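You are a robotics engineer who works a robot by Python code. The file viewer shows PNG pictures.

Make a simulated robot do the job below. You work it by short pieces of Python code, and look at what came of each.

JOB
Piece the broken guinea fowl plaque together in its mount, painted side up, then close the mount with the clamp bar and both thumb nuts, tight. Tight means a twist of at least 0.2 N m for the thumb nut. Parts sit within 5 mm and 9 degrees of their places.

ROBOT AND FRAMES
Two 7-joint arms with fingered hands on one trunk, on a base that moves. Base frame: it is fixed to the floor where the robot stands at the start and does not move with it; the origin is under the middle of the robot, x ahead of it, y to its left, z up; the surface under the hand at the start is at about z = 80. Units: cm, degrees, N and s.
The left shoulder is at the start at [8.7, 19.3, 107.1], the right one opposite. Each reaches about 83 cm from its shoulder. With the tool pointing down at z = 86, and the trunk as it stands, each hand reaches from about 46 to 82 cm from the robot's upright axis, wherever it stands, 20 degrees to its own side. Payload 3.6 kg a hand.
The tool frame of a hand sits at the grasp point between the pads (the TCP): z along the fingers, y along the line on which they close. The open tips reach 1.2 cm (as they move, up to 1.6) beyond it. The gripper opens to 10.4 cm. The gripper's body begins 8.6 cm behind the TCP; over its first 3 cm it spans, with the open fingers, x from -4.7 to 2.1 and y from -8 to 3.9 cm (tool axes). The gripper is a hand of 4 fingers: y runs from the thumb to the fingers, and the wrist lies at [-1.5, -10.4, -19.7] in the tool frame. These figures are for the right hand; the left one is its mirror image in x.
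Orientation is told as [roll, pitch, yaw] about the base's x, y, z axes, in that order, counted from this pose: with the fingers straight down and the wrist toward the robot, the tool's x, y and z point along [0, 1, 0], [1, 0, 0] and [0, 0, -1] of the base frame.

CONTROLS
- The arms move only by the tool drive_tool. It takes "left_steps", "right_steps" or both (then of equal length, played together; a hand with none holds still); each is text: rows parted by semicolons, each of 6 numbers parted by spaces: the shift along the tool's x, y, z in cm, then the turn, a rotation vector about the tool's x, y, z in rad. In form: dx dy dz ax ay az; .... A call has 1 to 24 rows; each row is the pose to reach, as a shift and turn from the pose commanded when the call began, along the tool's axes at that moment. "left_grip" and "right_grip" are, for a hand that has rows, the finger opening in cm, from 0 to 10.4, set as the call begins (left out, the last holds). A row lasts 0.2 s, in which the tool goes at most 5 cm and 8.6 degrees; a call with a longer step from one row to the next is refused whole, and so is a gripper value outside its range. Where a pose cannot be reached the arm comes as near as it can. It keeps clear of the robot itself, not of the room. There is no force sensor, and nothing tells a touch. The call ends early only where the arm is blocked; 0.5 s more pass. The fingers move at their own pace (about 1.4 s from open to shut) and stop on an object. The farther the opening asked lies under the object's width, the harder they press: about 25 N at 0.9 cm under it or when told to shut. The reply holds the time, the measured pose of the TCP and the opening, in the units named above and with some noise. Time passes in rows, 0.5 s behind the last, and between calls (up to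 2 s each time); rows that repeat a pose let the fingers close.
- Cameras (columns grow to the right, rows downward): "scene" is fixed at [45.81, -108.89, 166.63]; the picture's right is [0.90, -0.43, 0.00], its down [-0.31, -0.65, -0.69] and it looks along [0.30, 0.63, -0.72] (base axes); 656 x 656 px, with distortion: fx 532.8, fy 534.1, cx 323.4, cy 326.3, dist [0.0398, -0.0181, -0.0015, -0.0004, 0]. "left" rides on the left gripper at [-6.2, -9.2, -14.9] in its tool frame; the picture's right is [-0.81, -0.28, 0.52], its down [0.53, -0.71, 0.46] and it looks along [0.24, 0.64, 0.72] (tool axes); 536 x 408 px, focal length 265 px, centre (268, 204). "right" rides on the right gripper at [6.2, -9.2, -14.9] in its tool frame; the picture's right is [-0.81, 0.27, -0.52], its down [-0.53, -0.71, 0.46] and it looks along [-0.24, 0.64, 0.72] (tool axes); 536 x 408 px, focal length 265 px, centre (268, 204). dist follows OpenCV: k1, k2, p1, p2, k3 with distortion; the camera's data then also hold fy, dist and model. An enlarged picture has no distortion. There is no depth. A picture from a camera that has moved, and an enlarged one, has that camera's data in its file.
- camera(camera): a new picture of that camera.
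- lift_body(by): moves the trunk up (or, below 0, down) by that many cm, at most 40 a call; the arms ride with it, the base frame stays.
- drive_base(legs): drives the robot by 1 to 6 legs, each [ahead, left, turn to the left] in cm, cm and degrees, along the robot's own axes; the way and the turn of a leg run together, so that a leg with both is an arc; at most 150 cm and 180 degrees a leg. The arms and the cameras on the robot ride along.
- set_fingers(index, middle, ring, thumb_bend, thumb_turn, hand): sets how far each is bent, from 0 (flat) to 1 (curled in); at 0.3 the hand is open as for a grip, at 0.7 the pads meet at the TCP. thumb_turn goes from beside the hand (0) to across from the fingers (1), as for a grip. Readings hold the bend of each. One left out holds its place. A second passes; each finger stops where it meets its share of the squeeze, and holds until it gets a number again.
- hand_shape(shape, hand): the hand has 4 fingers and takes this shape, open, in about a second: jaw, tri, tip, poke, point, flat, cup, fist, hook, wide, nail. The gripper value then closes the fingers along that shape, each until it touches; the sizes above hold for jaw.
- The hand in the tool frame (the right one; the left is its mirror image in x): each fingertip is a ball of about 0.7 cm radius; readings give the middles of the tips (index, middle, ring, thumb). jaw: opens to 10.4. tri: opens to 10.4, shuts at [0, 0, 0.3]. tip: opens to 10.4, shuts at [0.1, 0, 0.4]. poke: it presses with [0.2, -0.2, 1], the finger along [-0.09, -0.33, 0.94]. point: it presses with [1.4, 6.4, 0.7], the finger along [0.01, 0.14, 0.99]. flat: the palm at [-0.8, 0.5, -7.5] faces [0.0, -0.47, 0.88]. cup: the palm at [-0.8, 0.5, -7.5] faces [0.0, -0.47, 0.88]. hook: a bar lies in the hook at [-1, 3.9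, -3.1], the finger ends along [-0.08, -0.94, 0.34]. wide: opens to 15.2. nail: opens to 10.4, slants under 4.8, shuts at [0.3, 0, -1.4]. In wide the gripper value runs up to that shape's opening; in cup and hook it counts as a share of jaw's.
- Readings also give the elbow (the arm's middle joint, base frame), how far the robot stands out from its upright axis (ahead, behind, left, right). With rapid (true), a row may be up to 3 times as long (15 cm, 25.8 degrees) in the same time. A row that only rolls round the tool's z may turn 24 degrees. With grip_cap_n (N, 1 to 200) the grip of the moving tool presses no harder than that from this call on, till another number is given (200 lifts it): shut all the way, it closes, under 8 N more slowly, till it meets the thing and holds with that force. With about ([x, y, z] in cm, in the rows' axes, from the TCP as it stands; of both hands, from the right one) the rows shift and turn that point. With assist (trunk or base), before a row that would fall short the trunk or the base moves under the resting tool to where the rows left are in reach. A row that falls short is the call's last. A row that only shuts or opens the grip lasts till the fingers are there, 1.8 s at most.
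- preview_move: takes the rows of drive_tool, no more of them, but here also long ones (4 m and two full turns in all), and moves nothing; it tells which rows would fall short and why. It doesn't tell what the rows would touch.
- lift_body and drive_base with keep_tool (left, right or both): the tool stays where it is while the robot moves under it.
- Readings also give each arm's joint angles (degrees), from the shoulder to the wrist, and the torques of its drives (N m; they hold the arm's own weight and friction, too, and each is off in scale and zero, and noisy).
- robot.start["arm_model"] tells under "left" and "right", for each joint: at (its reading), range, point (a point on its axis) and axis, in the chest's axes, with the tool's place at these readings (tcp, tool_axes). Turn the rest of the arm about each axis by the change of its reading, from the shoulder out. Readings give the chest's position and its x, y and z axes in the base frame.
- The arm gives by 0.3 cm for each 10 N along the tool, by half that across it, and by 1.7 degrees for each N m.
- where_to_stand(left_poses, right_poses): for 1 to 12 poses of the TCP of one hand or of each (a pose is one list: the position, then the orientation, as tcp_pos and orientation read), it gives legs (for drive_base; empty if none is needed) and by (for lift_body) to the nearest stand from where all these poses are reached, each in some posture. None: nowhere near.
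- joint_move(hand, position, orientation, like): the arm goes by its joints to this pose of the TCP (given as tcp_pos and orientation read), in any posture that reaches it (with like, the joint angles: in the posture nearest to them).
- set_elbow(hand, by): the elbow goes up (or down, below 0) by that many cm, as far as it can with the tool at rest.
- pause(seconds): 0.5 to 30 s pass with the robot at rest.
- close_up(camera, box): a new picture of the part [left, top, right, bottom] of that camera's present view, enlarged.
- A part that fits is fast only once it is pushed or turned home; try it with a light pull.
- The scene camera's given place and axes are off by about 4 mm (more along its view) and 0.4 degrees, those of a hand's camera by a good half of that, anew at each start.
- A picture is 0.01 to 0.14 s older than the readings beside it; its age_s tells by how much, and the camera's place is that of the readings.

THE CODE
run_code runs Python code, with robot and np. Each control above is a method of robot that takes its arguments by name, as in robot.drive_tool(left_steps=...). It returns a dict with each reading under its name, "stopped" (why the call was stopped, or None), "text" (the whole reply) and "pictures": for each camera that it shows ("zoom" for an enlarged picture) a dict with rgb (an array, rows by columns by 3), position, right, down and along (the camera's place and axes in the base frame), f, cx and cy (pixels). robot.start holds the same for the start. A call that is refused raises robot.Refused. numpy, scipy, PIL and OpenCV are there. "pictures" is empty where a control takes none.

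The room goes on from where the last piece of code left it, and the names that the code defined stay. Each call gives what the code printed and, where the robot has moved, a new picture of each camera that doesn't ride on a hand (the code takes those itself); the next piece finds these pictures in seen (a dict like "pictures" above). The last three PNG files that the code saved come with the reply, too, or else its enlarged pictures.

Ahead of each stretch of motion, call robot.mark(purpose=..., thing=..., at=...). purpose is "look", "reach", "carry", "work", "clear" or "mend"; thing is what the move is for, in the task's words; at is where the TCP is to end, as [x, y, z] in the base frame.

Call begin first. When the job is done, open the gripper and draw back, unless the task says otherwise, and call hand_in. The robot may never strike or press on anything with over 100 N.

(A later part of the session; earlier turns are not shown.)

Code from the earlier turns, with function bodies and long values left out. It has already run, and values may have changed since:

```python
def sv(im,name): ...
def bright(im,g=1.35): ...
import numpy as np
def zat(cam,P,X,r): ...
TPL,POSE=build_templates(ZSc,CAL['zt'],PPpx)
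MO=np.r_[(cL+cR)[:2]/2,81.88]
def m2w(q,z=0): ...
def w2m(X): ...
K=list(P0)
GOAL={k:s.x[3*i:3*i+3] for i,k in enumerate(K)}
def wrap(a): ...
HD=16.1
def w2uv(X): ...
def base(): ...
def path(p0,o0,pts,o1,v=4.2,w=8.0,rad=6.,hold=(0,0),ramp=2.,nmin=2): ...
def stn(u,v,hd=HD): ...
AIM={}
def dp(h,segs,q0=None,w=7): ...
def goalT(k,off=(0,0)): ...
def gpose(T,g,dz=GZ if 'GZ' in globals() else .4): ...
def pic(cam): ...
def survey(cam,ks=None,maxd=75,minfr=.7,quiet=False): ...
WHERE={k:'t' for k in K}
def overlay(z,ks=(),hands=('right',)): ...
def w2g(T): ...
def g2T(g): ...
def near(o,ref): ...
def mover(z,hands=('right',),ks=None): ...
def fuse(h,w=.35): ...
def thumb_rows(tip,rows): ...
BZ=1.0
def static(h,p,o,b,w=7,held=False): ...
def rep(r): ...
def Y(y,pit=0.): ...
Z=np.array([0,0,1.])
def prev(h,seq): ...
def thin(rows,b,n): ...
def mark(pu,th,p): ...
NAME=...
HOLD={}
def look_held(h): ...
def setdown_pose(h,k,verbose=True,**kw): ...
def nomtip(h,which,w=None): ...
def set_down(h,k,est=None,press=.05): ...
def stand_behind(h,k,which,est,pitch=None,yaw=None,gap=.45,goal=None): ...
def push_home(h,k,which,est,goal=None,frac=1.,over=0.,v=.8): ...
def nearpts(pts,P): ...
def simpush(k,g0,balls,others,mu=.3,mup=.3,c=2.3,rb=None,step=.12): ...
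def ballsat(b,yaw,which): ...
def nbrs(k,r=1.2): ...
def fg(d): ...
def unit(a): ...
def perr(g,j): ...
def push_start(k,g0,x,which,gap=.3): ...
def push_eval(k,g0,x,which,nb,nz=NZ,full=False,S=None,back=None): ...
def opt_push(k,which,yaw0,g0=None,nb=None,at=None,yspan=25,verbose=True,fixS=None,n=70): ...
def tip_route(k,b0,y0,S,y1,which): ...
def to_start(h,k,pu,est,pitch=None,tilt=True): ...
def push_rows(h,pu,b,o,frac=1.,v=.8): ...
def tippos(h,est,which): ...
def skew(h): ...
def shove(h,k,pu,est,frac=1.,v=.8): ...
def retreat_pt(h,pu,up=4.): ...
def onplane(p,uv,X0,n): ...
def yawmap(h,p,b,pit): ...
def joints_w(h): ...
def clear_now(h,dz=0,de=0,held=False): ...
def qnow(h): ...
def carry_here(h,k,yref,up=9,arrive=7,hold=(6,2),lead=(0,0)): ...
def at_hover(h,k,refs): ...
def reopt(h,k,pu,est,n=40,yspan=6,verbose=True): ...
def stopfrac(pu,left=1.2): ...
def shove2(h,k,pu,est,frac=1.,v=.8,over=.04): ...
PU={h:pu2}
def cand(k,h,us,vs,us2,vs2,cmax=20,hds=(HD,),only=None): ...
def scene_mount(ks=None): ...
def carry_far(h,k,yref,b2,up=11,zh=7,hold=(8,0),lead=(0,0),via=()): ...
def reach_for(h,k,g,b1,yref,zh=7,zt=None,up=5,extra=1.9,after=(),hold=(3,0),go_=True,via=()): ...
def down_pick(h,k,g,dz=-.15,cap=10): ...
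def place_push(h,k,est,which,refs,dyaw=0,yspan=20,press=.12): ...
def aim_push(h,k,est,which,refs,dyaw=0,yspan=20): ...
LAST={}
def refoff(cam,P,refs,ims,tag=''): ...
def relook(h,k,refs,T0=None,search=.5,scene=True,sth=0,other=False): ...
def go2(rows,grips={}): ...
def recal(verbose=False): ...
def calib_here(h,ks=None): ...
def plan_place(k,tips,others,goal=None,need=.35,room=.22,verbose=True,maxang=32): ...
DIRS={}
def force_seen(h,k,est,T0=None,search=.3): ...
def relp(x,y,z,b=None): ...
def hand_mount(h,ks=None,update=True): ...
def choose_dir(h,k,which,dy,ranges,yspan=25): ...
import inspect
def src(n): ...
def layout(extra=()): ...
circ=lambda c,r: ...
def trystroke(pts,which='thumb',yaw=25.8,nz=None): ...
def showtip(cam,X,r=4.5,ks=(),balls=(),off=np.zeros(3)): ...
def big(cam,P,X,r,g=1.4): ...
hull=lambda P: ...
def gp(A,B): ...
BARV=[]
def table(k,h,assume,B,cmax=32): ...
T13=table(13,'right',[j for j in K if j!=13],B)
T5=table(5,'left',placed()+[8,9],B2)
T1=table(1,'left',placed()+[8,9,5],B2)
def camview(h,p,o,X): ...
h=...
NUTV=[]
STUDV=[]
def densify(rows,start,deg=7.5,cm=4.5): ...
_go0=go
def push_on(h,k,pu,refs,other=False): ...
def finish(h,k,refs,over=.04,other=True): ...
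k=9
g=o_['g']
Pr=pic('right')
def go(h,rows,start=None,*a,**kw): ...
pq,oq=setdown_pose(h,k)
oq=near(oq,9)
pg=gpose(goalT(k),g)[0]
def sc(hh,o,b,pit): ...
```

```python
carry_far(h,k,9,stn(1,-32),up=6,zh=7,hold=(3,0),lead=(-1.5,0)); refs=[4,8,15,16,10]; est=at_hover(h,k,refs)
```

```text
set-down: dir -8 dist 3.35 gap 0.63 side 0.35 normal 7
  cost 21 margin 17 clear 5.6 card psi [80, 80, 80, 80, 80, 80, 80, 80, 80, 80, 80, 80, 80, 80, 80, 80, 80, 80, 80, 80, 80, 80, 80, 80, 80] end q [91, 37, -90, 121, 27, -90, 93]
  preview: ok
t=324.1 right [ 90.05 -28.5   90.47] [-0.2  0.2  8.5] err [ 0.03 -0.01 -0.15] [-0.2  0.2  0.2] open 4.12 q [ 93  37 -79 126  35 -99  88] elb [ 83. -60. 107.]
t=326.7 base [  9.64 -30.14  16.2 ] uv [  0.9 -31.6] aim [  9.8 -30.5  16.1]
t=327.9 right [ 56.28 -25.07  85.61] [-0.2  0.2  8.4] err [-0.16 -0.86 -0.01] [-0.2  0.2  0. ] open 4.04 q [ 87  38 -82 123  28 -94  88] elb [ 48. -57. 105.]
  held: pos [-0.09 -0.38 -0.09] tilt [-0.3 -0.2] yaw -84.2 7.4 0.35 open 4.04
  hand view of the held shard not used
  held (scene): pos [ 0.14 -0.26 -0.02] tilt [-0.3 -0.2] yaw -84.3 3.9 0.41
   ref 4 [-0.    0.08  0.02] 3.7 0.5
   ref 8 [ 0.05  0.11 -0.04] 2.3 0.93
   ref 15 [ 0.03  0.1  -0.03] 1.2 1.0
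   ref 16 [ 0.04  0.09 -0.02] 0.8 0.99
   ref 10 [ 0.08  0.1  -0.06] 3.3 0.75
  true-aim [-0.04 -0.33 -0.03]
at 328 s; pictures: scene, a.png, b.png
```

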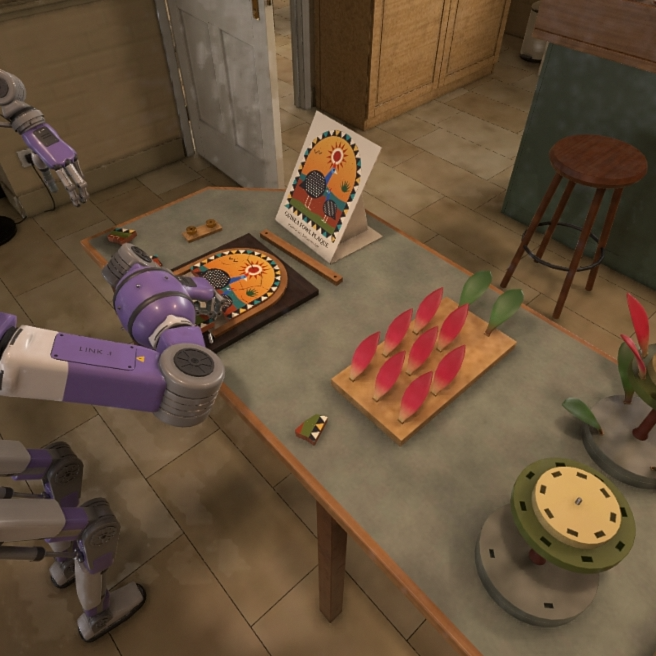

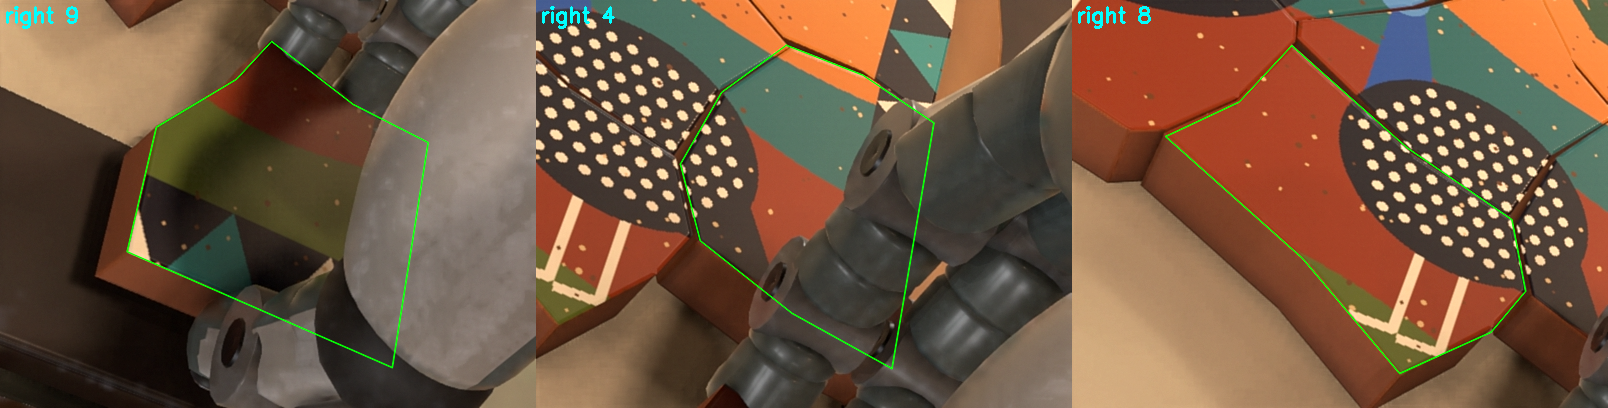

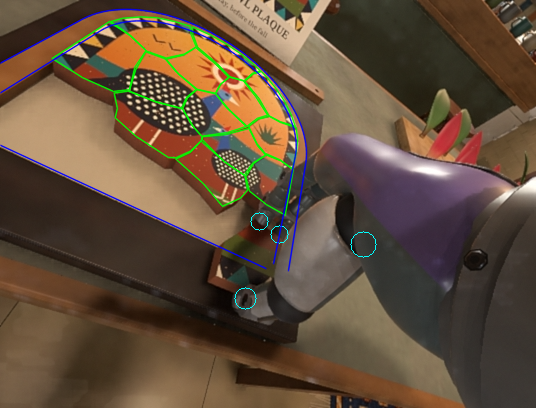

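```python
G,s=look_held(h); H=HOLD[h]; H['G']=(G[0],(2*np.array(G[1])+np.array(H['G'][1]))/3); print(H['G'][1])
set_down(h,k,est,press=.1); mark('work',NAME[k]+': push it home',m2w(GOAL[k][:2],2.5)); est=relook(h,k,refs,other=True)
pu=opt_push(k,'thumb',near(est[1],AIM[h][1][2])[2],at=w2m(tippos(h,est,'thumb')),yspan=12); LAST.update(est=est,pu=pu)
rows,st_=to_start(h,k,pu,est)
for r_ in rows: print(w2m(r_[0]).round(2),round(r_[0][2]-MO[2],2),np.round(r_[1],1))
```

```text
held: pos [-0.09 -0.38 -0.09] tilt [-0.3 -0.2] yaw -84.2 7.4 0.35 open 4.04
[-0.04733303 -0.40211082 -0.06684084]
set-down: dir -8 dist 3.50 gap 0.65 side 0.35 normal 7
t=329.1 right [ 56.28 -24.15  83.56] [ 0.2 -0.1  8.5] err [ 0.   -0.33  0.06] [ 0.1  0.  -0.2] open 4.04 q [ 87  36 -85 121  25 -91  90] elb [ 48. -56. 104.]
t=330.5 right [ 56.27 -24.17  83.6 ] [ 0.2 -0.1  8.4] err [-0.01 -0.35  0.1 ] [ 0.1  0.  -0.3] open 5.63 q [ 87  36 -85 121  25 -91  90] elb [ 48. -56. 104.]
[[0.95, 3.45, 0.36], [-0.9, 3.51, 0.38], [-2.5, -0.73, -5.62], [0.04, -3.59, 0.29]]
   ref 8 [-0.04  0.09 -0.  ] 0.1 3.2 0.79
   ref 15 [-0.04  0.09 -0.01] -0.1 1.7 0.99
   ref 16 [-0.05  0.09  0.  ] 0.0 0.8 0.99
   ref 10 [-0.    0.08 -0.01] 0.1 3.6 0.71
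   hand  [-0.36 -3.44 -0.41] dz -0.03 7.1 0.4 
   scene [-0.46 -3.42 -0.29] 3.8 0.44 (not used)
   left ref 4 [-0.04 -0.06 -0.04] -0.1 1.8 0.84
   left ref 8 [-0.03 -0.06 -0.05] -0.1 2.4 0.82
   left ref 15 [-0.06 -0.05 -0.03] -0.3 2.5 0.71
   left ref 10 [-0.1  -0.02  0.  ] -0.1 5.2 0.63
   other [-0.26 -3.4  -0.31] 3.9 0.76
  shard 9 off goal [-0.33 -3.42 -0.34] hand true-aim [-0.01 -0.31  0.06]
  push thumb: start [ 7.32 -4.42] end [ 7.68 -0.74] yaw 8.4 cost 0.10 -> [[-0.02, -0.0, 0.55], [-0.04, 0.04, 1.03], [0.04, -0.05, -1.39]] squeeze 0.00 {}
[ 7.03 -4.29] 1.0 [ 0.  -7.4  8.4]
[ 7.03 -4.29] 1.0 [  0.  -14.4   8.4]
[ 7.17 -4.35] 1.0 [  0.  -16.    8.4]
[ 7.32 -4.42] 1.0 [  0.  -17.6   8.4]
at 330 s; pictures: scene, a.png
```

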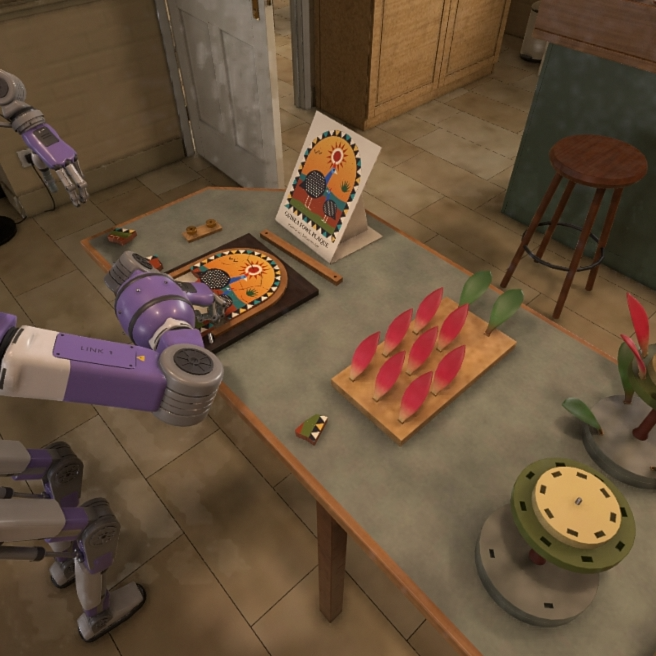

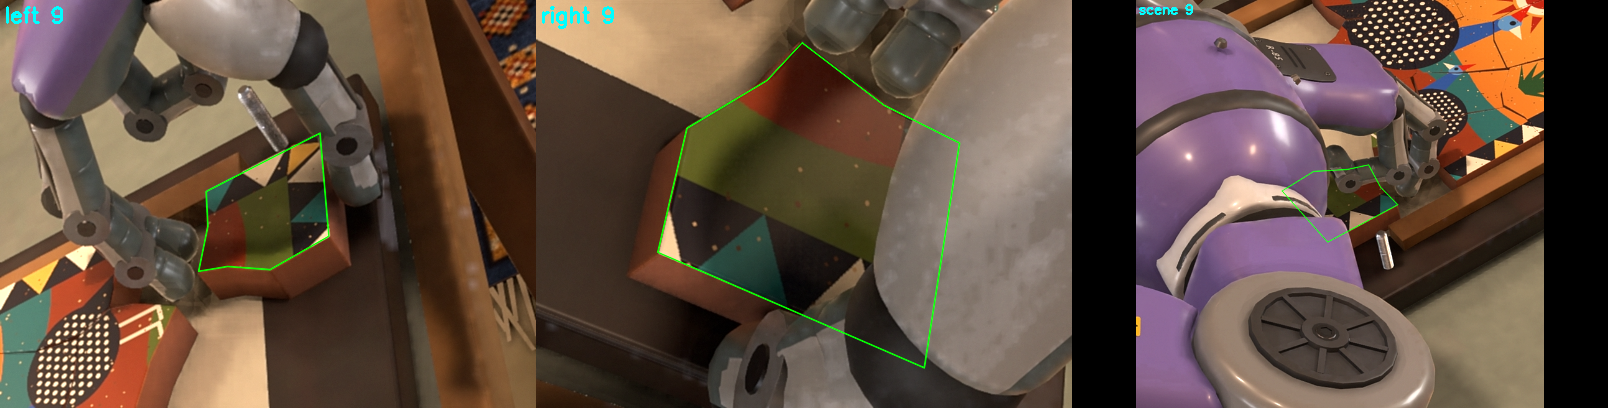

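```python
go(h,thumb_rows(nomtip(h,'thumb'),rows),start=st_,w=0); est,pu,fr=push_on(h,k,pu,refs,other=True)
```

```text
t=331.6 right [ 55.87 -24.47  84.57] [ -0.3 -17.7   8.5] err [-0.09 -0.3   0.08] [-0.2 -0.1 -0.2] open 5.67 q [ 83  36 -92 127   0 -97  96] elb [ 47. -56. 102.]
   ref 8 [ 0.07  0.01 -0.02] 0.3 4.3 0.65
   ref 15 [ 0.09  0.01 -0.04] 0.0 4.8 0.7
   ref 16 [ 0.06 -0.02 -0.03] 0.1 1.4 0.94
   ref 10 [ 0.1   0.02 -0.04] 0.1 3.3 0.67
   hand  [-0.41 -3.27 -0.06] dz -0.29 8.1 0.38 (not used)
   scene [-0.47 -3.43 -0.31] 3.8 0.77 
  shard 9 off goal [-0.47 -3.43 -0.31] hand true-aim [-0.02 -0.3   0.05]
  tip along -0.00 across 0.01 height 0.98
t=333.1 right [ 58.32 -23.98  84.41] [  0.2 -17.6   8.4] err [-0.12 -0.16 -0.1 ] [ 0.  -0.  -0.2] open 5.67 q [ 85  36 -92 124   2 -93  96] elb [ 48. -57. 103.]
  expected [-0.35 -1.2   2.31]
   ref 8 [-0.01 -0.06 -0.  ] 0.2 4.3 0.68
   ref 15 [ 0.02 -0.06 -0.03] -0.1 4.5 0.74
   ref 16 [-0.01 -0.07 -0.01] -0.0 1.2 0.95
   ref 10 [ 0.03 -0.07 -0.03] 0.1 2.5 0.64
   hand  [-0.38 -1.1   1.62] dz -0.32 7.0 0.41 
   scene [-0.39 -1.39  0.97] 3.6 0.78 
  shard 9 off goal [-0.4  -1.35  1.2 ] hand true-aim [-0.15 -0.24 -0.06]
  go on: tip gap -0.03, end shifted by [0.1  0.01], cost 0.24 -> 0.22, pred [-0.11  0.    1.67]
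at 333 s; pictures: scene, a.png
```

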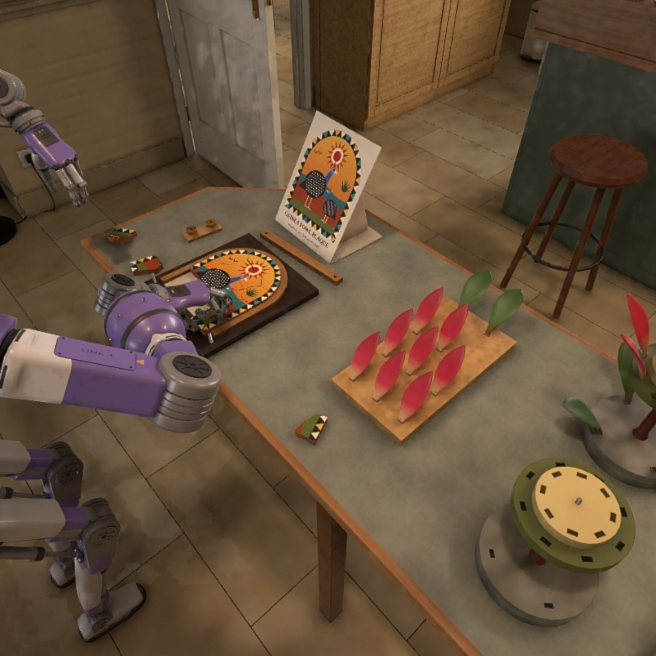

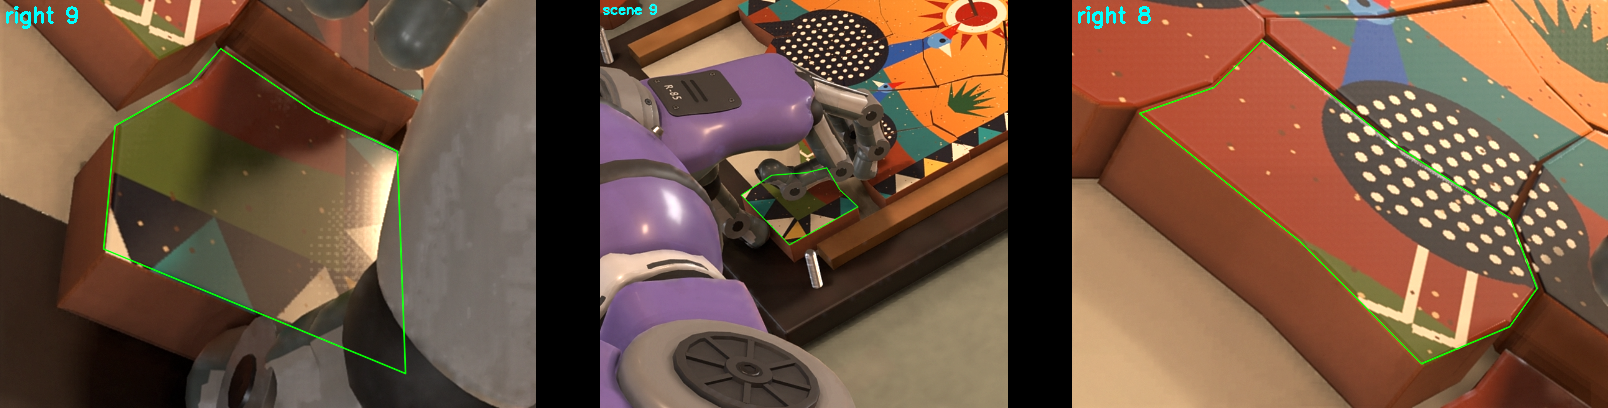

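```python
pu=LAST['pu']; nb=nbrs(k); g0=w2g(POSE[k]); print(pu['S'],pu['E'])
for dx in (0,.2,.4,.7):
    print(dx)
    for r in trystroke([pu['S'],pu['E']+[dx,.1]],yaw=8.4)[:3]: print('    ',r)
```

```text
[ 7.47125222 -2.08675425] [ 7.77828602 -0.73211372]
0
     ([-0.1, 0.1, 1.36], 0.0, {8: [-0.09, 0.09, 1.65]})
     ([-0.11, 0.1, 1.69], 0.0, {8: [-0.1, 0.1, 1.82]})
     ([-0.09, 0.11, 1.09], 0.0, {8: [-0.08, 0.08, 1.61]})
0.2
     ([-0.02, 0.11, 3.69], 0, {8: [-0.07, 0.08, 1.4]})
     ([-0.03, 0.1, 3.99], 0, {8: [-0.09, 0.09, 1.54]})
     ([-0.0, 0.12, 3.4], 0, {8: [-0.06, 0.07, 1.18]})
0.4
     ([0.02, 0.11, 4.74], 0, {4: [0.01, 0.06, 1.48], 8: [-0.07, 0.07, 1.26]})
     ([0.01, 0.1, 5.09], 0, {4: [0.01, 0.07, 1.49], 8: [-0.08, 0.08, 1.41]})
     ([0.03, 0.12, 4.38], 0, {4: [0.01, 0.06, 1.46]})
0.7
     ([0.01, 0.09, 5.01], 0, {4: [0.01, 0.06, 1.3], 8: [-0.08, 0.08, 1.43]})
     ([0.01, 0.08, 5.24], 0, {4: [0.0, 0.06, 1.25], 8: [-0.09, 0.09, 1.66]})
     ([0.02, 0.1, 4.74], 0, {4: [0.01, 0.06, 1.31]})
at 333 s; pictures: none, as the robot has not moved
```

```python
for S_,E_ in (([7.1,-2.15],[7.5,-.68]),([6.9,-2.15],[7.4,-.68]),([6.7,-2.15],[7.3,-.68]),([6.7,-2.15],[7.1,-.68])):
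    print(S_,E_)
    for r in trystroke([S_,E_],yaw=8.4)[:3]: print('    ',r)
```

```text
[7.1, -2.15] [7.5, -0.68]
     ([-0.02, 0.07, 1.67], 0.0, {})
     ([-0.04, 0.07, 2.0], 0.0, {})
     ([-0.01, 0.07, 1.36], 0.0, {})
[6.9, -2.15] [7.4, -0.68]
     ([0.02, 0.07, 2.17], 0.0, {})
     ([0.02, 0.08, 2.77], 0.0, {})
     ([0.01, 0.07, 1.35], 0.0, {})
[6.7, -2.15] [7.3, -0.68]
     ([0.01, 0.07, 0.88], 0, {})
     ([0.02, 0.07, 1.91], 0, {})
     ([0.03, 0.05, -0.22], 0, {})
[6.7, -2.15] [7.1, -0.68]
     ([0.02, 0.05, -0.29], 0.0, {})
     ([0.0, 0.06, 0.74], 0.0, {})
     ([0.03, 0.03, -1.37], 0, {})
at 333 s; pictures: none, as the robot has not moved
```

```python
est=LAST['est']; st_=(est[0],near(est[1],AIM[h][1][2])); b=tippos(h,est,'thumb'); bm=w2m(b)
rows=path(b,st_[1],[m2w(bm+[-.35,-.15],BZ),m2w(bm+[-.75,-.12],BZ),m2w(bm+[-.22,1.52],BZ)],st_[1],v=.55,rad=.15,ramp=1.5); print([ (w2m(r_[0])-bm).round(2).tolist() for r_ in rows])
go(h,thumb_rows(nomtip(h,'thumb'),rows),start=st_,w=0); PU[h]=dict(pu,S=np.array([7.1,-2.15]),E=np.array([7.25,-.66]))
est=relook(h,k,refs,T0=g2T(GOAL[k]),search=.3,other=True); LAST['est']=est
```

```text
[[-0.15, -0.07], [-0.66, -0.12], [-0.59, 0.36], [-0.43, 0.86], [-0.27, 1.35], [-0.22, 1.52]]
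t=334.6 right [ 59.89 -23.53  84.66] [  0.2 -17.6   8.4] err [ 0.03 -0.29  0.04] [ 0.  -0.  -0.2] open 5.66 q [ 85  36 -90 121   3 -91  94] elb [ 48. -56. 103.]
   ref 8 [-0.04 -0.01 -0.06] 0.1 3.6 0.72
   ref 15 [-0.05 -0.01 -0.07] -0.1 4.0 0.78
   ref 16 [-0.05 -0.05 -0.06] 0.1 1.1 0.97
   ref 10 [-0.08 -0.01 -0.05] 0.3 2.3 0.58
   hand  [ 0.08  0.26 -0.72] dz -0.04 7.1 0.33 
   scene [ 0.04  0.21 -0.13] 2.9 0.81 
  shard 9 off goal [ 0.05  0.2  -0.3 ] hand true-aim [-0.03 -0.3   0.01]
at 335 s; pictures: scene, a.png
```

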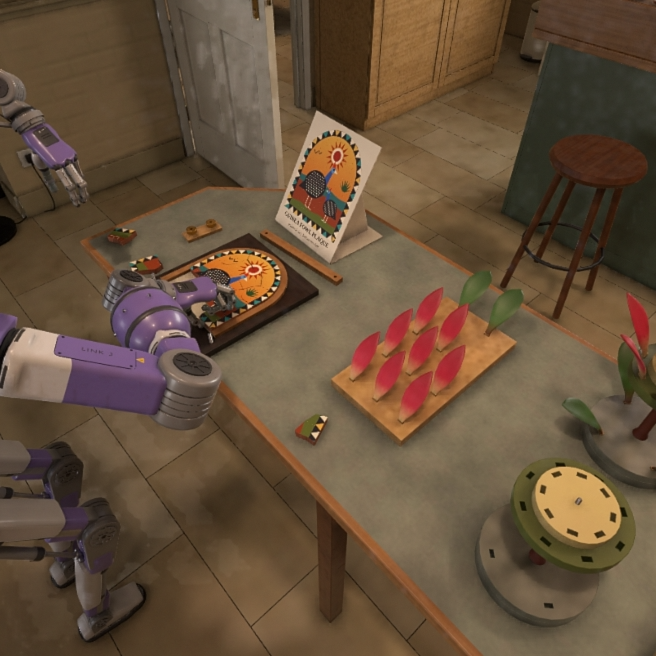

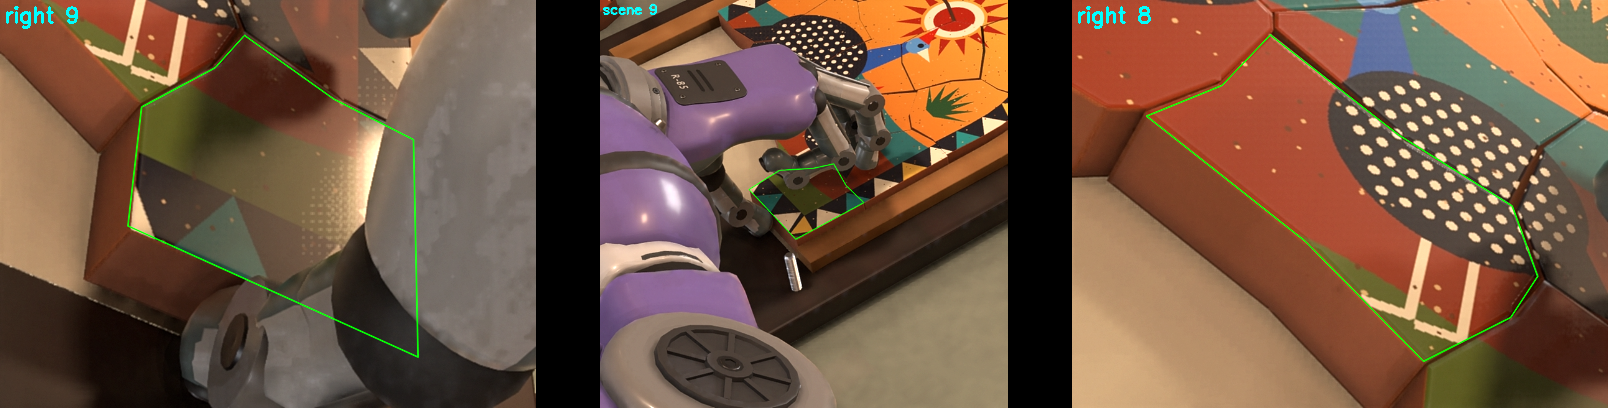

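```python
k=5; g=T5[0]['g']; pp,yp=gpose(POSE[k],g); yp=2+wrap(yp-2)
Xs=np.array([m2w([-8,2],1.45),m2w([-3,-2],1.45),m2w([2,0],1.45)]); print(camview('right',relp(45,-32,100),Y(HD+62),Xs))
RA=path(*AIM['right'],[retreat_pt('right',PU['right'],8),relp(45,-32,100)],Y(HD+62),hold=(3,0),rad=8)
LA=path(*AIM['left'],[np.r_[pp[:2]+[-1,1],95],pp+Z*7],Y(yp),rad=8,nmin=len(RA))
rr=dp('right',[(RA,None,False)],qnow('right')); rep(rr); rl=dp('left',[(LA,None,False),(path(pp+Z*7,Y(yp),[pp],Y(yp)),None,False)],qnow('left'),w=g['wmax']+1.9); rep(rl); print(len(RA),len(LA),g['wmax'])
if rr and rl and min(rr['clear'][0],rl['clear'][0])>1 and prev('left',thin(LA,base(),8)+[(pp,Y(yp),base())]):
    h='left'; mark('reach',NAME[k],pp); go2({'right':RA,'left':LA},{'left':g['wmax']+1.9}); PU['right']=None
    survey(h,[j for j in K if WHERE[j]=='t'],minfr=.55,maxd=45); scene_mount(); hand_mount('right'); sv(overlay(pic(h),[k],(h,)),'b.png'); sv(mover(pic('right'),()),'c.png')
```

```text
[[214, 82], [193, 91], [204, 116]]
  cost 21 margin 10 clear 10.6 table psi [75, 75, 75, 75, 75, 75, 75, 75, 75, 75, 75, 75] end q [71, 77, -33, 105, 107, -75, -40]
  cost 12 margin 22 clear 12.1 table psi [85, 85, 85, 85, 85, 85, 85, 85, 85, 85, 85, 85, 85, 85, 85, 85] end q [72, 63, -68, 116, 38, -53, 47]
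12 12 7.003967353166903
  preview: ok
t=337.6 right [ 61.53 -48.75  99.88] [ 0.1  0.  77.8] err [-0.22 -0.44 -0.12] [ 0.1  0.  -0.3] open 5.65 q [107  83 -75 105 115 -67 -44] elb [ 36. -75. 117.]
t=337.6 left [50.19  3.35 88.46] [0.  0.  1.4] err [-0.28 -0.39 -0.  ] [ 0.   0.  -0.5] open 9.0 q [ 86  67 -72 123  47 -59  48] elb [ 16.  20. 111.]
left 5(-0.02,-0.06,dz-0.08,-0.0|0.95)
  in the mount (scene): 2 [-0.02, -0.02, 0.93]; 6 [0.01, 0.07, 1.0]; 11 [-0.07, 0.04, 0.63]; 16 [0.06, 0.1, 0.92]
  in the mount (right camera, offset [0.1  0.13 0.  ]): 2 [-0.02, -0.02, 0.92]; 3 [-0.16, 0.11, 0.35]; 4 [0.02, 0.15, 0.66]; 6 [0.02, 0.07, 1.01]; 7 [-0.06, 0.11, -0.55]; 8 [0.02, 0.14, 1.15]; 9 [0.03, 0.22, -0.1]; 10 [-0.08, 0.15, -1.58]; 11 [-0.04, 0.02, 0.61]; 12 [-0.08, -0.04, 1.06]; 14 [-0.03, 0.1, 0.13]; 15 [0.02, 0.1, -1.38]; 16 [0.06, 0.11, 0.96]; 17 [-0.05, 0.09, 0.63]
at 338 s; pictures: scene, b.png, c.png
```

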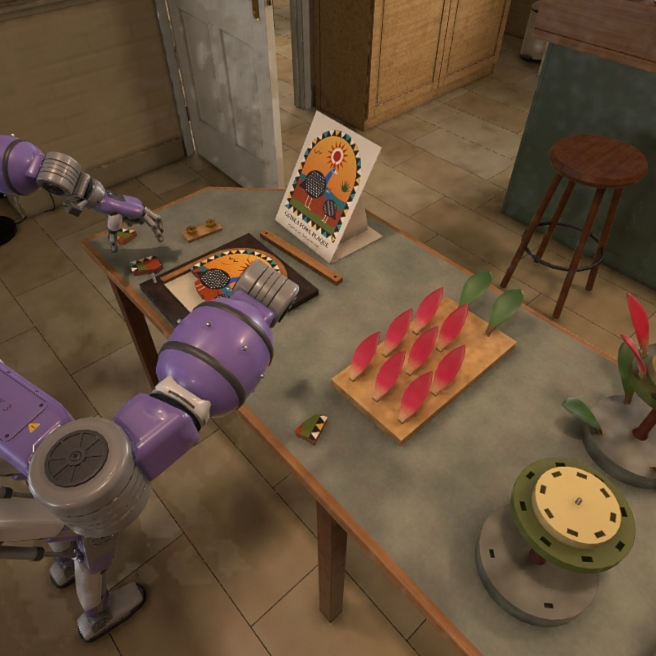

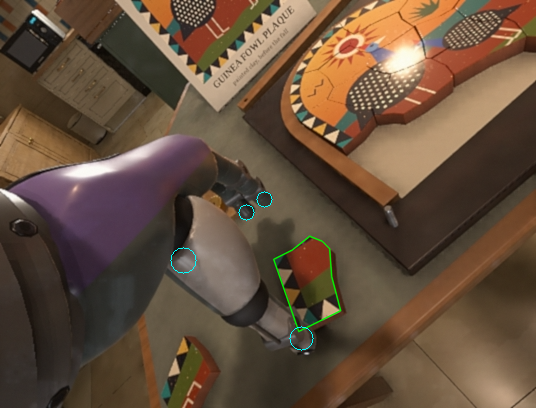

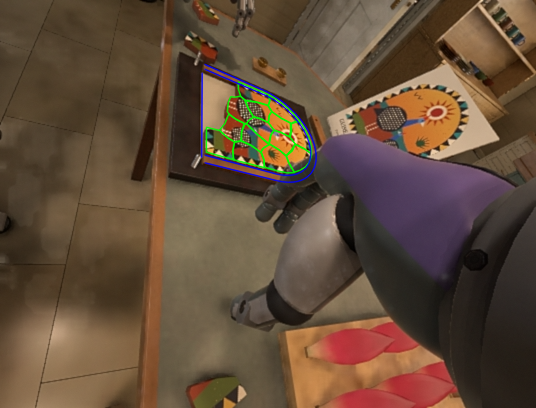

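```python
Pl=pic('left'); Pr=pic('right'); Ps=pic('scene')
STUDV+=[zat('left',Pl,m2w([-12.5,-1.2],1.4),2.0),zat('right',Pr,m2w([12.5,-1.2],1.4),2.0),zat('right',Pr,m2w([-12.5,-1.2],1.4),2.0),zat('scene',Ps,m2w([-12.5,-1.2],1.4),2.0)]
sv(bright(np.hstack([z['rgb'] for z in STUDV[1:4]]),1.3),'b.png')
recal(); down_pick(h,k,g,dz=-.15,cap=12); fuse(h,.4)
pq,oq,pu=choose_dir(h,k,'thumb',0,[(3,6),(7,10),(11,15)],yspan=20); oq=near(oq,15); print(pq,oq)
```

```text
t=339.0 left [50.15  3.59 83.41] [0.1 0.1 1.8] err [-0.32 -0.15 -0.05] [ 0.1  0.1 -0.1] open 9.0 q [ 79  65 -74 118  40 -54  50] elb [ 16.  20. 109.]
  shard seen off by [-0.03 -0.03  0.02] 0.0 4.5 0.72
t=340.1 left [50.47  3.69 81.25] [0.1 0.2 1.8] err [-0.18 -0.12 -0.1 ] [ 0.2  0.3 -0.1] open 9.0 q [ 77  63 -75 116  37 -52  50] elb [ 16.  19. 108.]
  open: pos [-0.15  0.09 -0.25] tilt [ 0.1 -0.2] yaw -90.0 wanted [-0.1   0.17] 4.4 0.59
t=341.6 left [50.46  3.7  81.26] [0.1 0.1 1.8] err [-0.19 -0.11 -0.09] [ 0.2  0.2 -0.1] open 6.52 q [ 77  64 -75 116  37 -52  50] elb [ 16.  19. 108.]
[[-0.87, 3.92, 0.42], [0.87, 3.78, 0.33], [2.58, -0.7, -5.83], [-0.07, -4.09, 0.25]]
  held: pos [-0.17  0.01 -0.27] tilt [ 0.1 -0.2] yaw -90.0 4.3 0.58 width 6.93
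set-down: dir 5 dist 2.90 gap 0.44 side 0.29 normal 5
  push thumb: start [-7.46 -3.89] end [-7.76 -0.73] yaw 14.8 cost 0.08 -> [[-0.01, 0.01, -0.2], [-0.08, 0.04, 0.92], [0.06, -0.03, -1.18]] squeeze 0.00 {}
set-down: dir 10 dist 2.90 gap 0.69 side 0.40 normal 10
  push thumb: start [-6.89 -3.85] end [-7.46 -0.73] yaw 14.8 cost 0.09 -> [[0.0, 0.01, -0.4], [-0.07, 0.04, 0.75], [0.08, -0.02, -1.42]] squeeze 0.00 {}
set-down: dir 12 dist 2.90 gap 0.82 side 0.36 normal 13
  push thumb: start [-6.55 -3.83] end [-7.3  -0.74] yaw 14.8 cost 0.08 -> [[-0.02, -0.0, -0.57], [-0.04, 0.01, 1.32], [0.05, -0.03, -1.64]] squeeze 0.00 {}
chosen (11, 15)
[54.14977929 -9.21962918 83.36651303] [ 0.          0.         14.77283824]
at 342 s; pictures: scene, b.png, a.png
```

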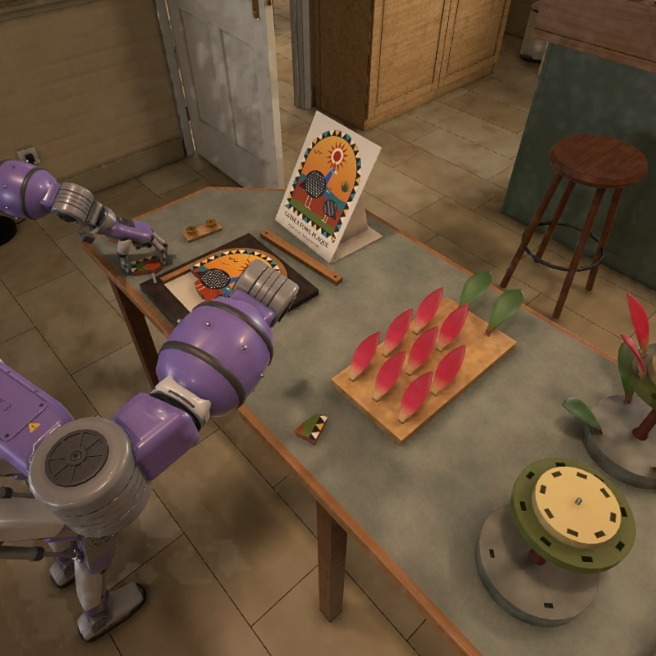

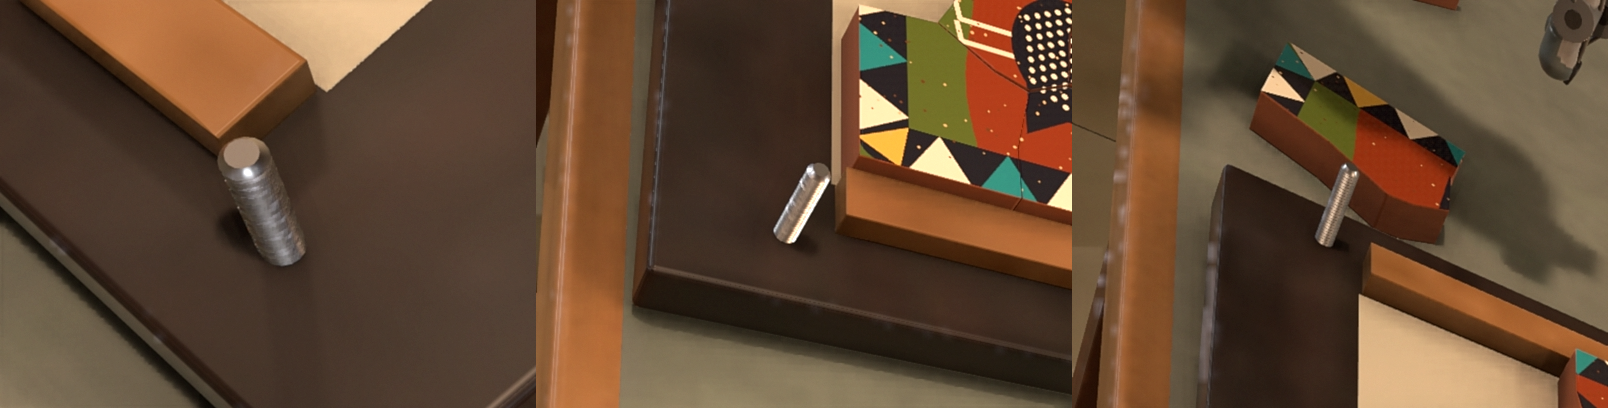

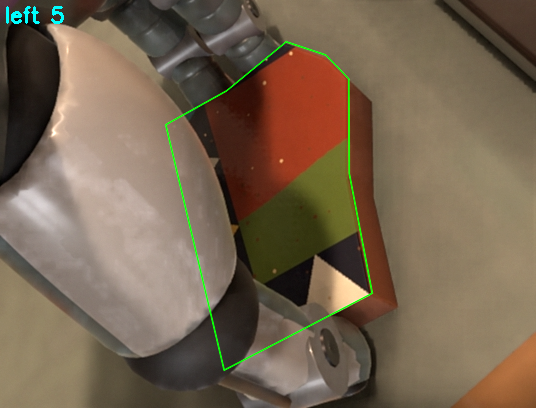

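```python
DIRS[k]=(7,10); pq,oq=setdown_pose(h,k); oq=near(oq,15); p0,o0=AIM[h]
C_=path(p0,o0,[p0+Z*8,pq+Z*6,pq+Z*2],oq,hold=(2,2),rad=4,v=3); print([(w2m(r_[0]).round(1).tolist(),round(r_[0][2],1)) for r_ in C_])
r=dp(h,[(C_,None,True)],qnow(h)); rep(r)
if prev(h,thin(C_,base(),min(20,len(C_)))+[(pq,oq,base())]):
    mark('carry',NAME[k],pq); go(h,C_); refs=[6,16,2,17,8]; est=at_hover(h,k,refs)
```

```text
set-down: dir 10 dist 2.90 gap 0.69 side 0.40 normal 10
[([-21.1, 0.5], np.float64(82.0)), ([-21.1, 0.5], np.float64(84.1)), ([-20.8, 0.5], np.float64(86.9)), ([-19.0, 0.6], np.float64(89.0)), ([-16.3, 0.6], np.float64(89.3)), ([-13.4, 0.7], np.float64(89.3)), ([-10.6, 0.7], np.float64(89.3)), ([-8.2, 0.8], np.float64(88.1)), ([-7.7, 0.8], np.float64(86.1)), ([-7.7, 0.8], np.float64(85.4))]
  cost 7 margin 20 clear 13.0 table psi [90, 90, 90, 90, 90, 90, 90, 90, 90, 90] end q [102, 41, -98, 119, 33, -76, 87]
  preview: ok
t=344.1 left [54.04 -9.44 85.52] [-0.1  0.  14.7] err [-0.06 -0.33  0.15] [-0.1  0.  -0.1] open 6.49 q [ 85  40 -78 120  28 -84  76] elb [ 27.  13. 104.]
  held: pos [ 0.02  0.09 -0.04] tilt [ 0.1 -0.2] yaw -89.8 4.0 0.6 open 6.49
   ref 16 [0.03 0.09 0.04] 0.8 0.99
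   ref 2 [0.03 0.09 0.02] 2.3 0.94
   ref 17 [0.03 0.09 0.04] 0.9 1.0
   ref 8 [0.04 0.09 0.03] 2.8 0.85
  true-aim [-0.   -0.13  0.13]
at 344 s; pictures: scene, a.png, b.png
```

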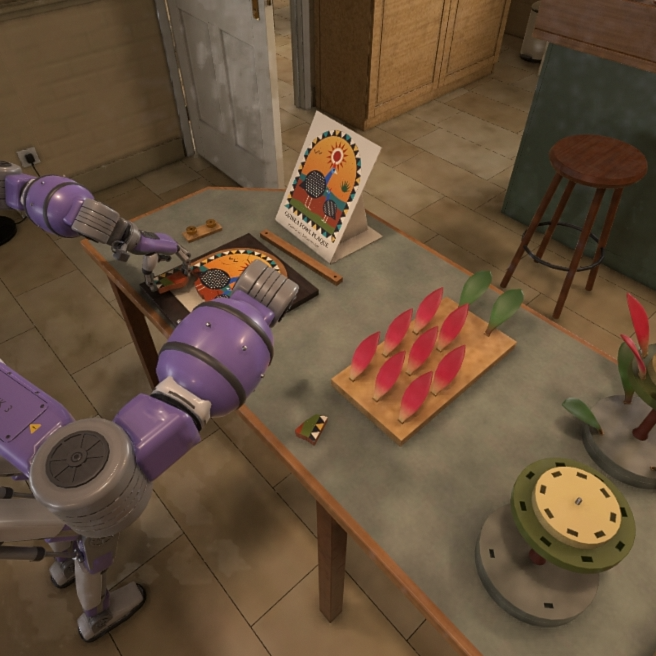

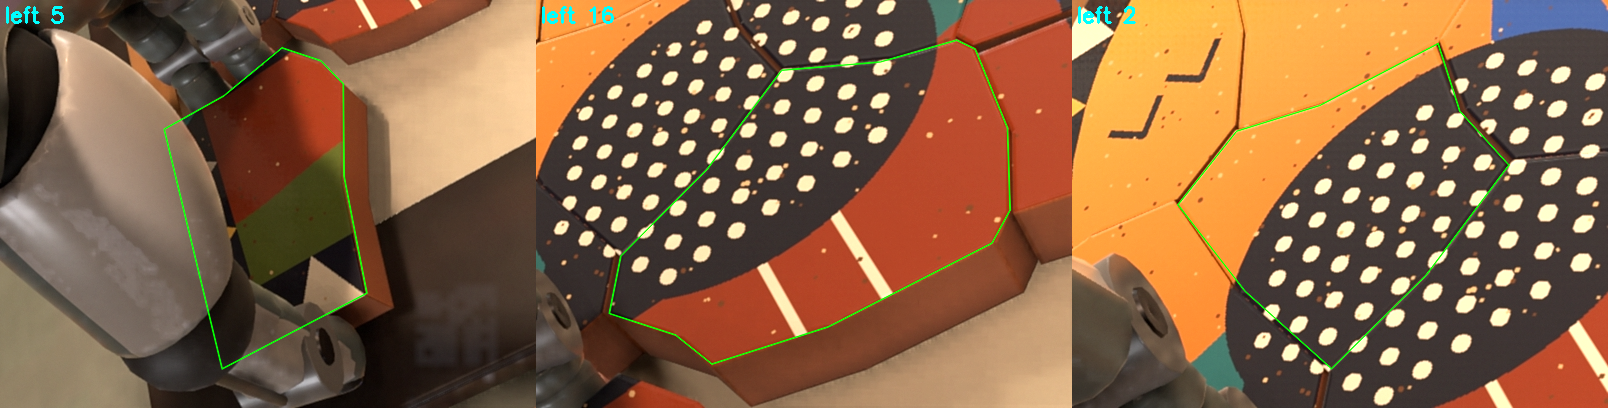

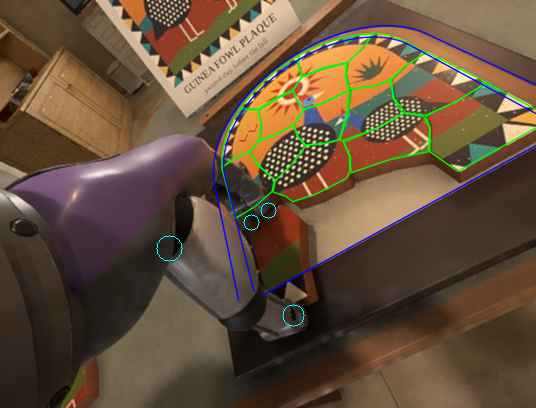

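```python
est,pu,fr=place_push(h,k,est,'thumb',refs,dyaw=0,yspan=12,press=.2)
```

```text
set-down: dir 10 dist 2.90 gap 0.69 side 0.40 normal 10
t=345.4 left [53.92 -9.18 83.36] [-0.2 -0.1 14.7] err [-0.14  0.    0.1 ] [-0.3 -0.1  0.1] open 6.48 q [ 83  40 -79 118  26 -82  76] elb [ 26.  13. 104.]
t=346.6 left [54.03 -9.26 83.29] [-0.1  0.  14.7] err [-0.03 -0.08  0.03] [-0.2  0.   0.1] open 7.56 q [ 83  40 -79 118  26 -82  76] elb [ 26.  13. 104.]
[[-0.9, 4.46, 0.35], [0.82, 4.49, 0.35], [2.49, -0.45, -6.46], [-0.04, -4.65, 0.34]]
   ref 6 [0.06 0.03 0.  ] -0.0 1.3 0.31
   ref 16 [0.04 0.04 0.02] -0.1 0.9 0.99
   ref 2 [0.05 0.03 0.01] -0.1 2.3 0.92
   ref 17 [0.02 0.03 0.02] -0.1 1.0 1.0
   ref 8 [0.03 0.05 0.02] -0.1 3.3 0.78
   hand  [ 0.43 -2.94  0.23] dz -0.07 3.9 0.61 
   scene [ 0.38 -2.92  0.29] 3.4 0.91 
  shard 5 off goal [ 0.4  -2.92  0.23] hand true-aim [-0.   -0.03  0.05]
  push thumb: start [-7.13 -3.92] end [-7.55 -0.72] yaw 14.7 cost 0.09 -> [[-0.02, 0.01, 0.4], [-0.07, 0.04, 1.29], [0.06, -0.03, -0.6]] squeeze 0.00 {}
t=347.8 left [53.77 -9.64 84.49] [  0.1 -13.7  14.7] err [-0.12  0.05 -0.02] [-0.1 -0.1  0.1] open 7.65 q [ 80  41 -83 125   6 -83  83] elb [ 25.  13. 103.]
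   ref 16 [-0.01  0.02 -0.01] -0.0 1.1 0.96
   ref 2 [ 0.02  0.02 -0.04] -0.1 3.7 0.75
   ref 17 [-0.03  0.03 -0.02] -0.1 1.5 0.98
   ref 8 [-0.02  0.05 -0.01] -0.0 3.8 0.7
   hand  [ 0.42 -2.94  0.21] dz -0.01 3.9 0.6 
   scene [ 0.39 -2.92  0.25] 2.9 0.91 
  shard 5 off goal [ 0.39 -2.93  0.22] hand true-aim [-0.13  0.08 -0.03]
  tip along -0.07 across 0.15 height 0.92
t=349.3 left [55.86 -9.2  84.55] [  0.  -13.8  14.9] err [-0.03 -0.14 -0.04] [-0.1 -0.2  0.3] open 7.69 q [ 81  40 -82 121   8 -81  82] elb [ 26.  13. 102.]
  expected [ 0.15 -1.18  0.37]
   ref 16 [0.05 0.01 0.01] 0.1 0.9 0.98
   ref 2 [0.05 0.   0.  ] 0.0 3.0 0.81
   ref 17 [0.03 0.01 0.01] -0.0 1.2 0.99
   ref 8 [0.03 0.03 0.02] -0.0 3.7 0.72
   hand  [ 0.19 -1.2   1.16] dz -0.03 3.5 0.55 
   scene [ 0.2  -1.17  1.32] 2.9 0.92 
  shard 5 off goal [ 0.19 -1.17  1.26] hand true-aim [ 0.01 -0.13 -0.03]
  go on: tip gap -0.06, end shifted by [ 0.11 -0.02], cost 0.09 -> 0.06, pred [-0.05 -0.01  0.46]
at 349 s; pictures: scene, a.png
```

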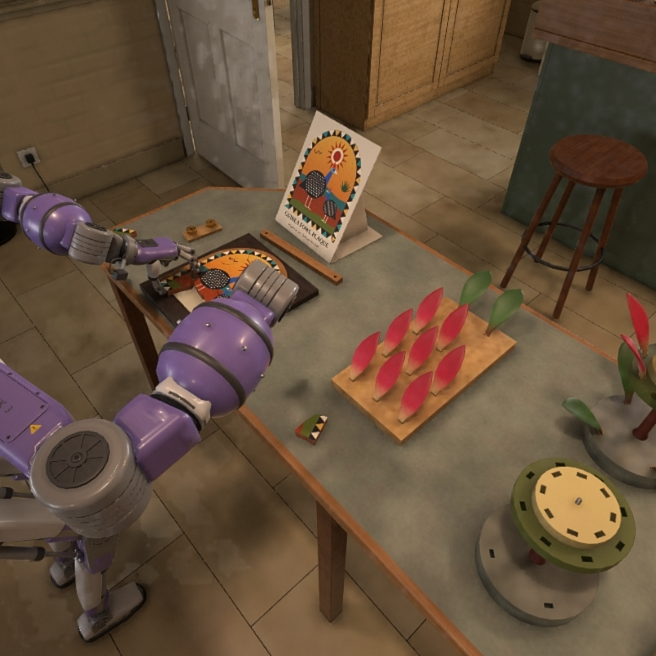

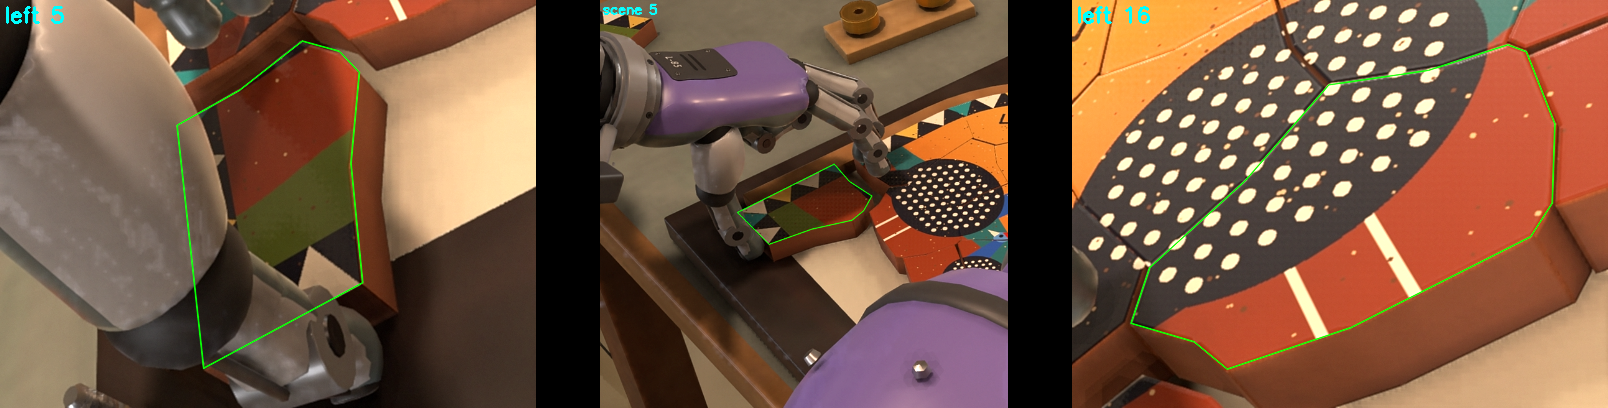

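```python
est=finish(h,k,refs,over=.15)
bu=[round(float(x),1) for x in w2uv(base()[:2])]
OP=cand(1,'left',[bu[0]],[bu[1]],[bu[0]],[bu[1]],cmax=12)
```

```text
t=350.4 left [56.97 -8.46 84.63] [  0.  -13.8  14.9] err [-0.1  -0.04  0.03] [-0.1 -0.2  0.3] open 7.61 q [ 81  40 -81 119   9 -79  80] elb [ 26.  13. 103.]
  expected [-0.05 -0.01  0.45]
   ref 16 [0.04 0.09 0.01] -0.0 0.9 0.98
   ref 2 [0.04 0.09 0.01] -0.1 2.6 0.88
   ref 17 [0.02 0.1  0.02] -0.1 1.0 0.99
   ref 8 [0.03 0.11 0.01] -0.1 3.6 0.74
   hand  [ 0.02  0.11 -0.02] dz -0.04 3.8 0.58 
   scene [-0.08  0.14  0.16] 2.9 0.91 
  shard 5 off goal [-0.07  0.14  0.07] hand true-aim [-0.07  0.06  0.04]
a= 170 c=10 w=4.4 | pick yaw(rel)   25 hand clear 37.0 | place yaw  169 push dir   8 dist 2.9 gap 1.00 side 0.43 normal  7
a= -95 c= 8 w=5.5 | pick yaw(rel)  120 hand clear 31.4 | place yaw  -96 push dir  58 dist 2.9 gap 0.96 side 0.38 normal 20
a= -10 c=10 w=4.5 | pick yaw(rel) -155 hand clear 34.1 | place yaw  -11 push dir   8 dist 2.9 gap 1.00 side 0.43 normal  7
a=  75 c= 7 w=5.4 | pick yaw(rel)  -70 hand clear 35.6 | place yaw   74 push dir  58 dist 2.9 gap 0.96 side 0.38 normal 20
170 fingers pick [(28, 0.9, -31.6, 16.1)] 
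      place [(17, 0.9, -31.6, 16.1)]
-95 fingers pick [(11, 0.9, -31.6, 16.1)] 
      place [(28, 0.9, -31.6, 16.1)]
-10 thumb pick [(6, 0.9, -31.6, 16.1)] 
      place [(18, 0.9, -31.6, 16.1)]
75 thumb pick [(28, 0.9, -31.6, 16.1)] 
      place [(3, 0.9, -31.6, 16.1)]
at 350 s; pictures: scene, a.png
```

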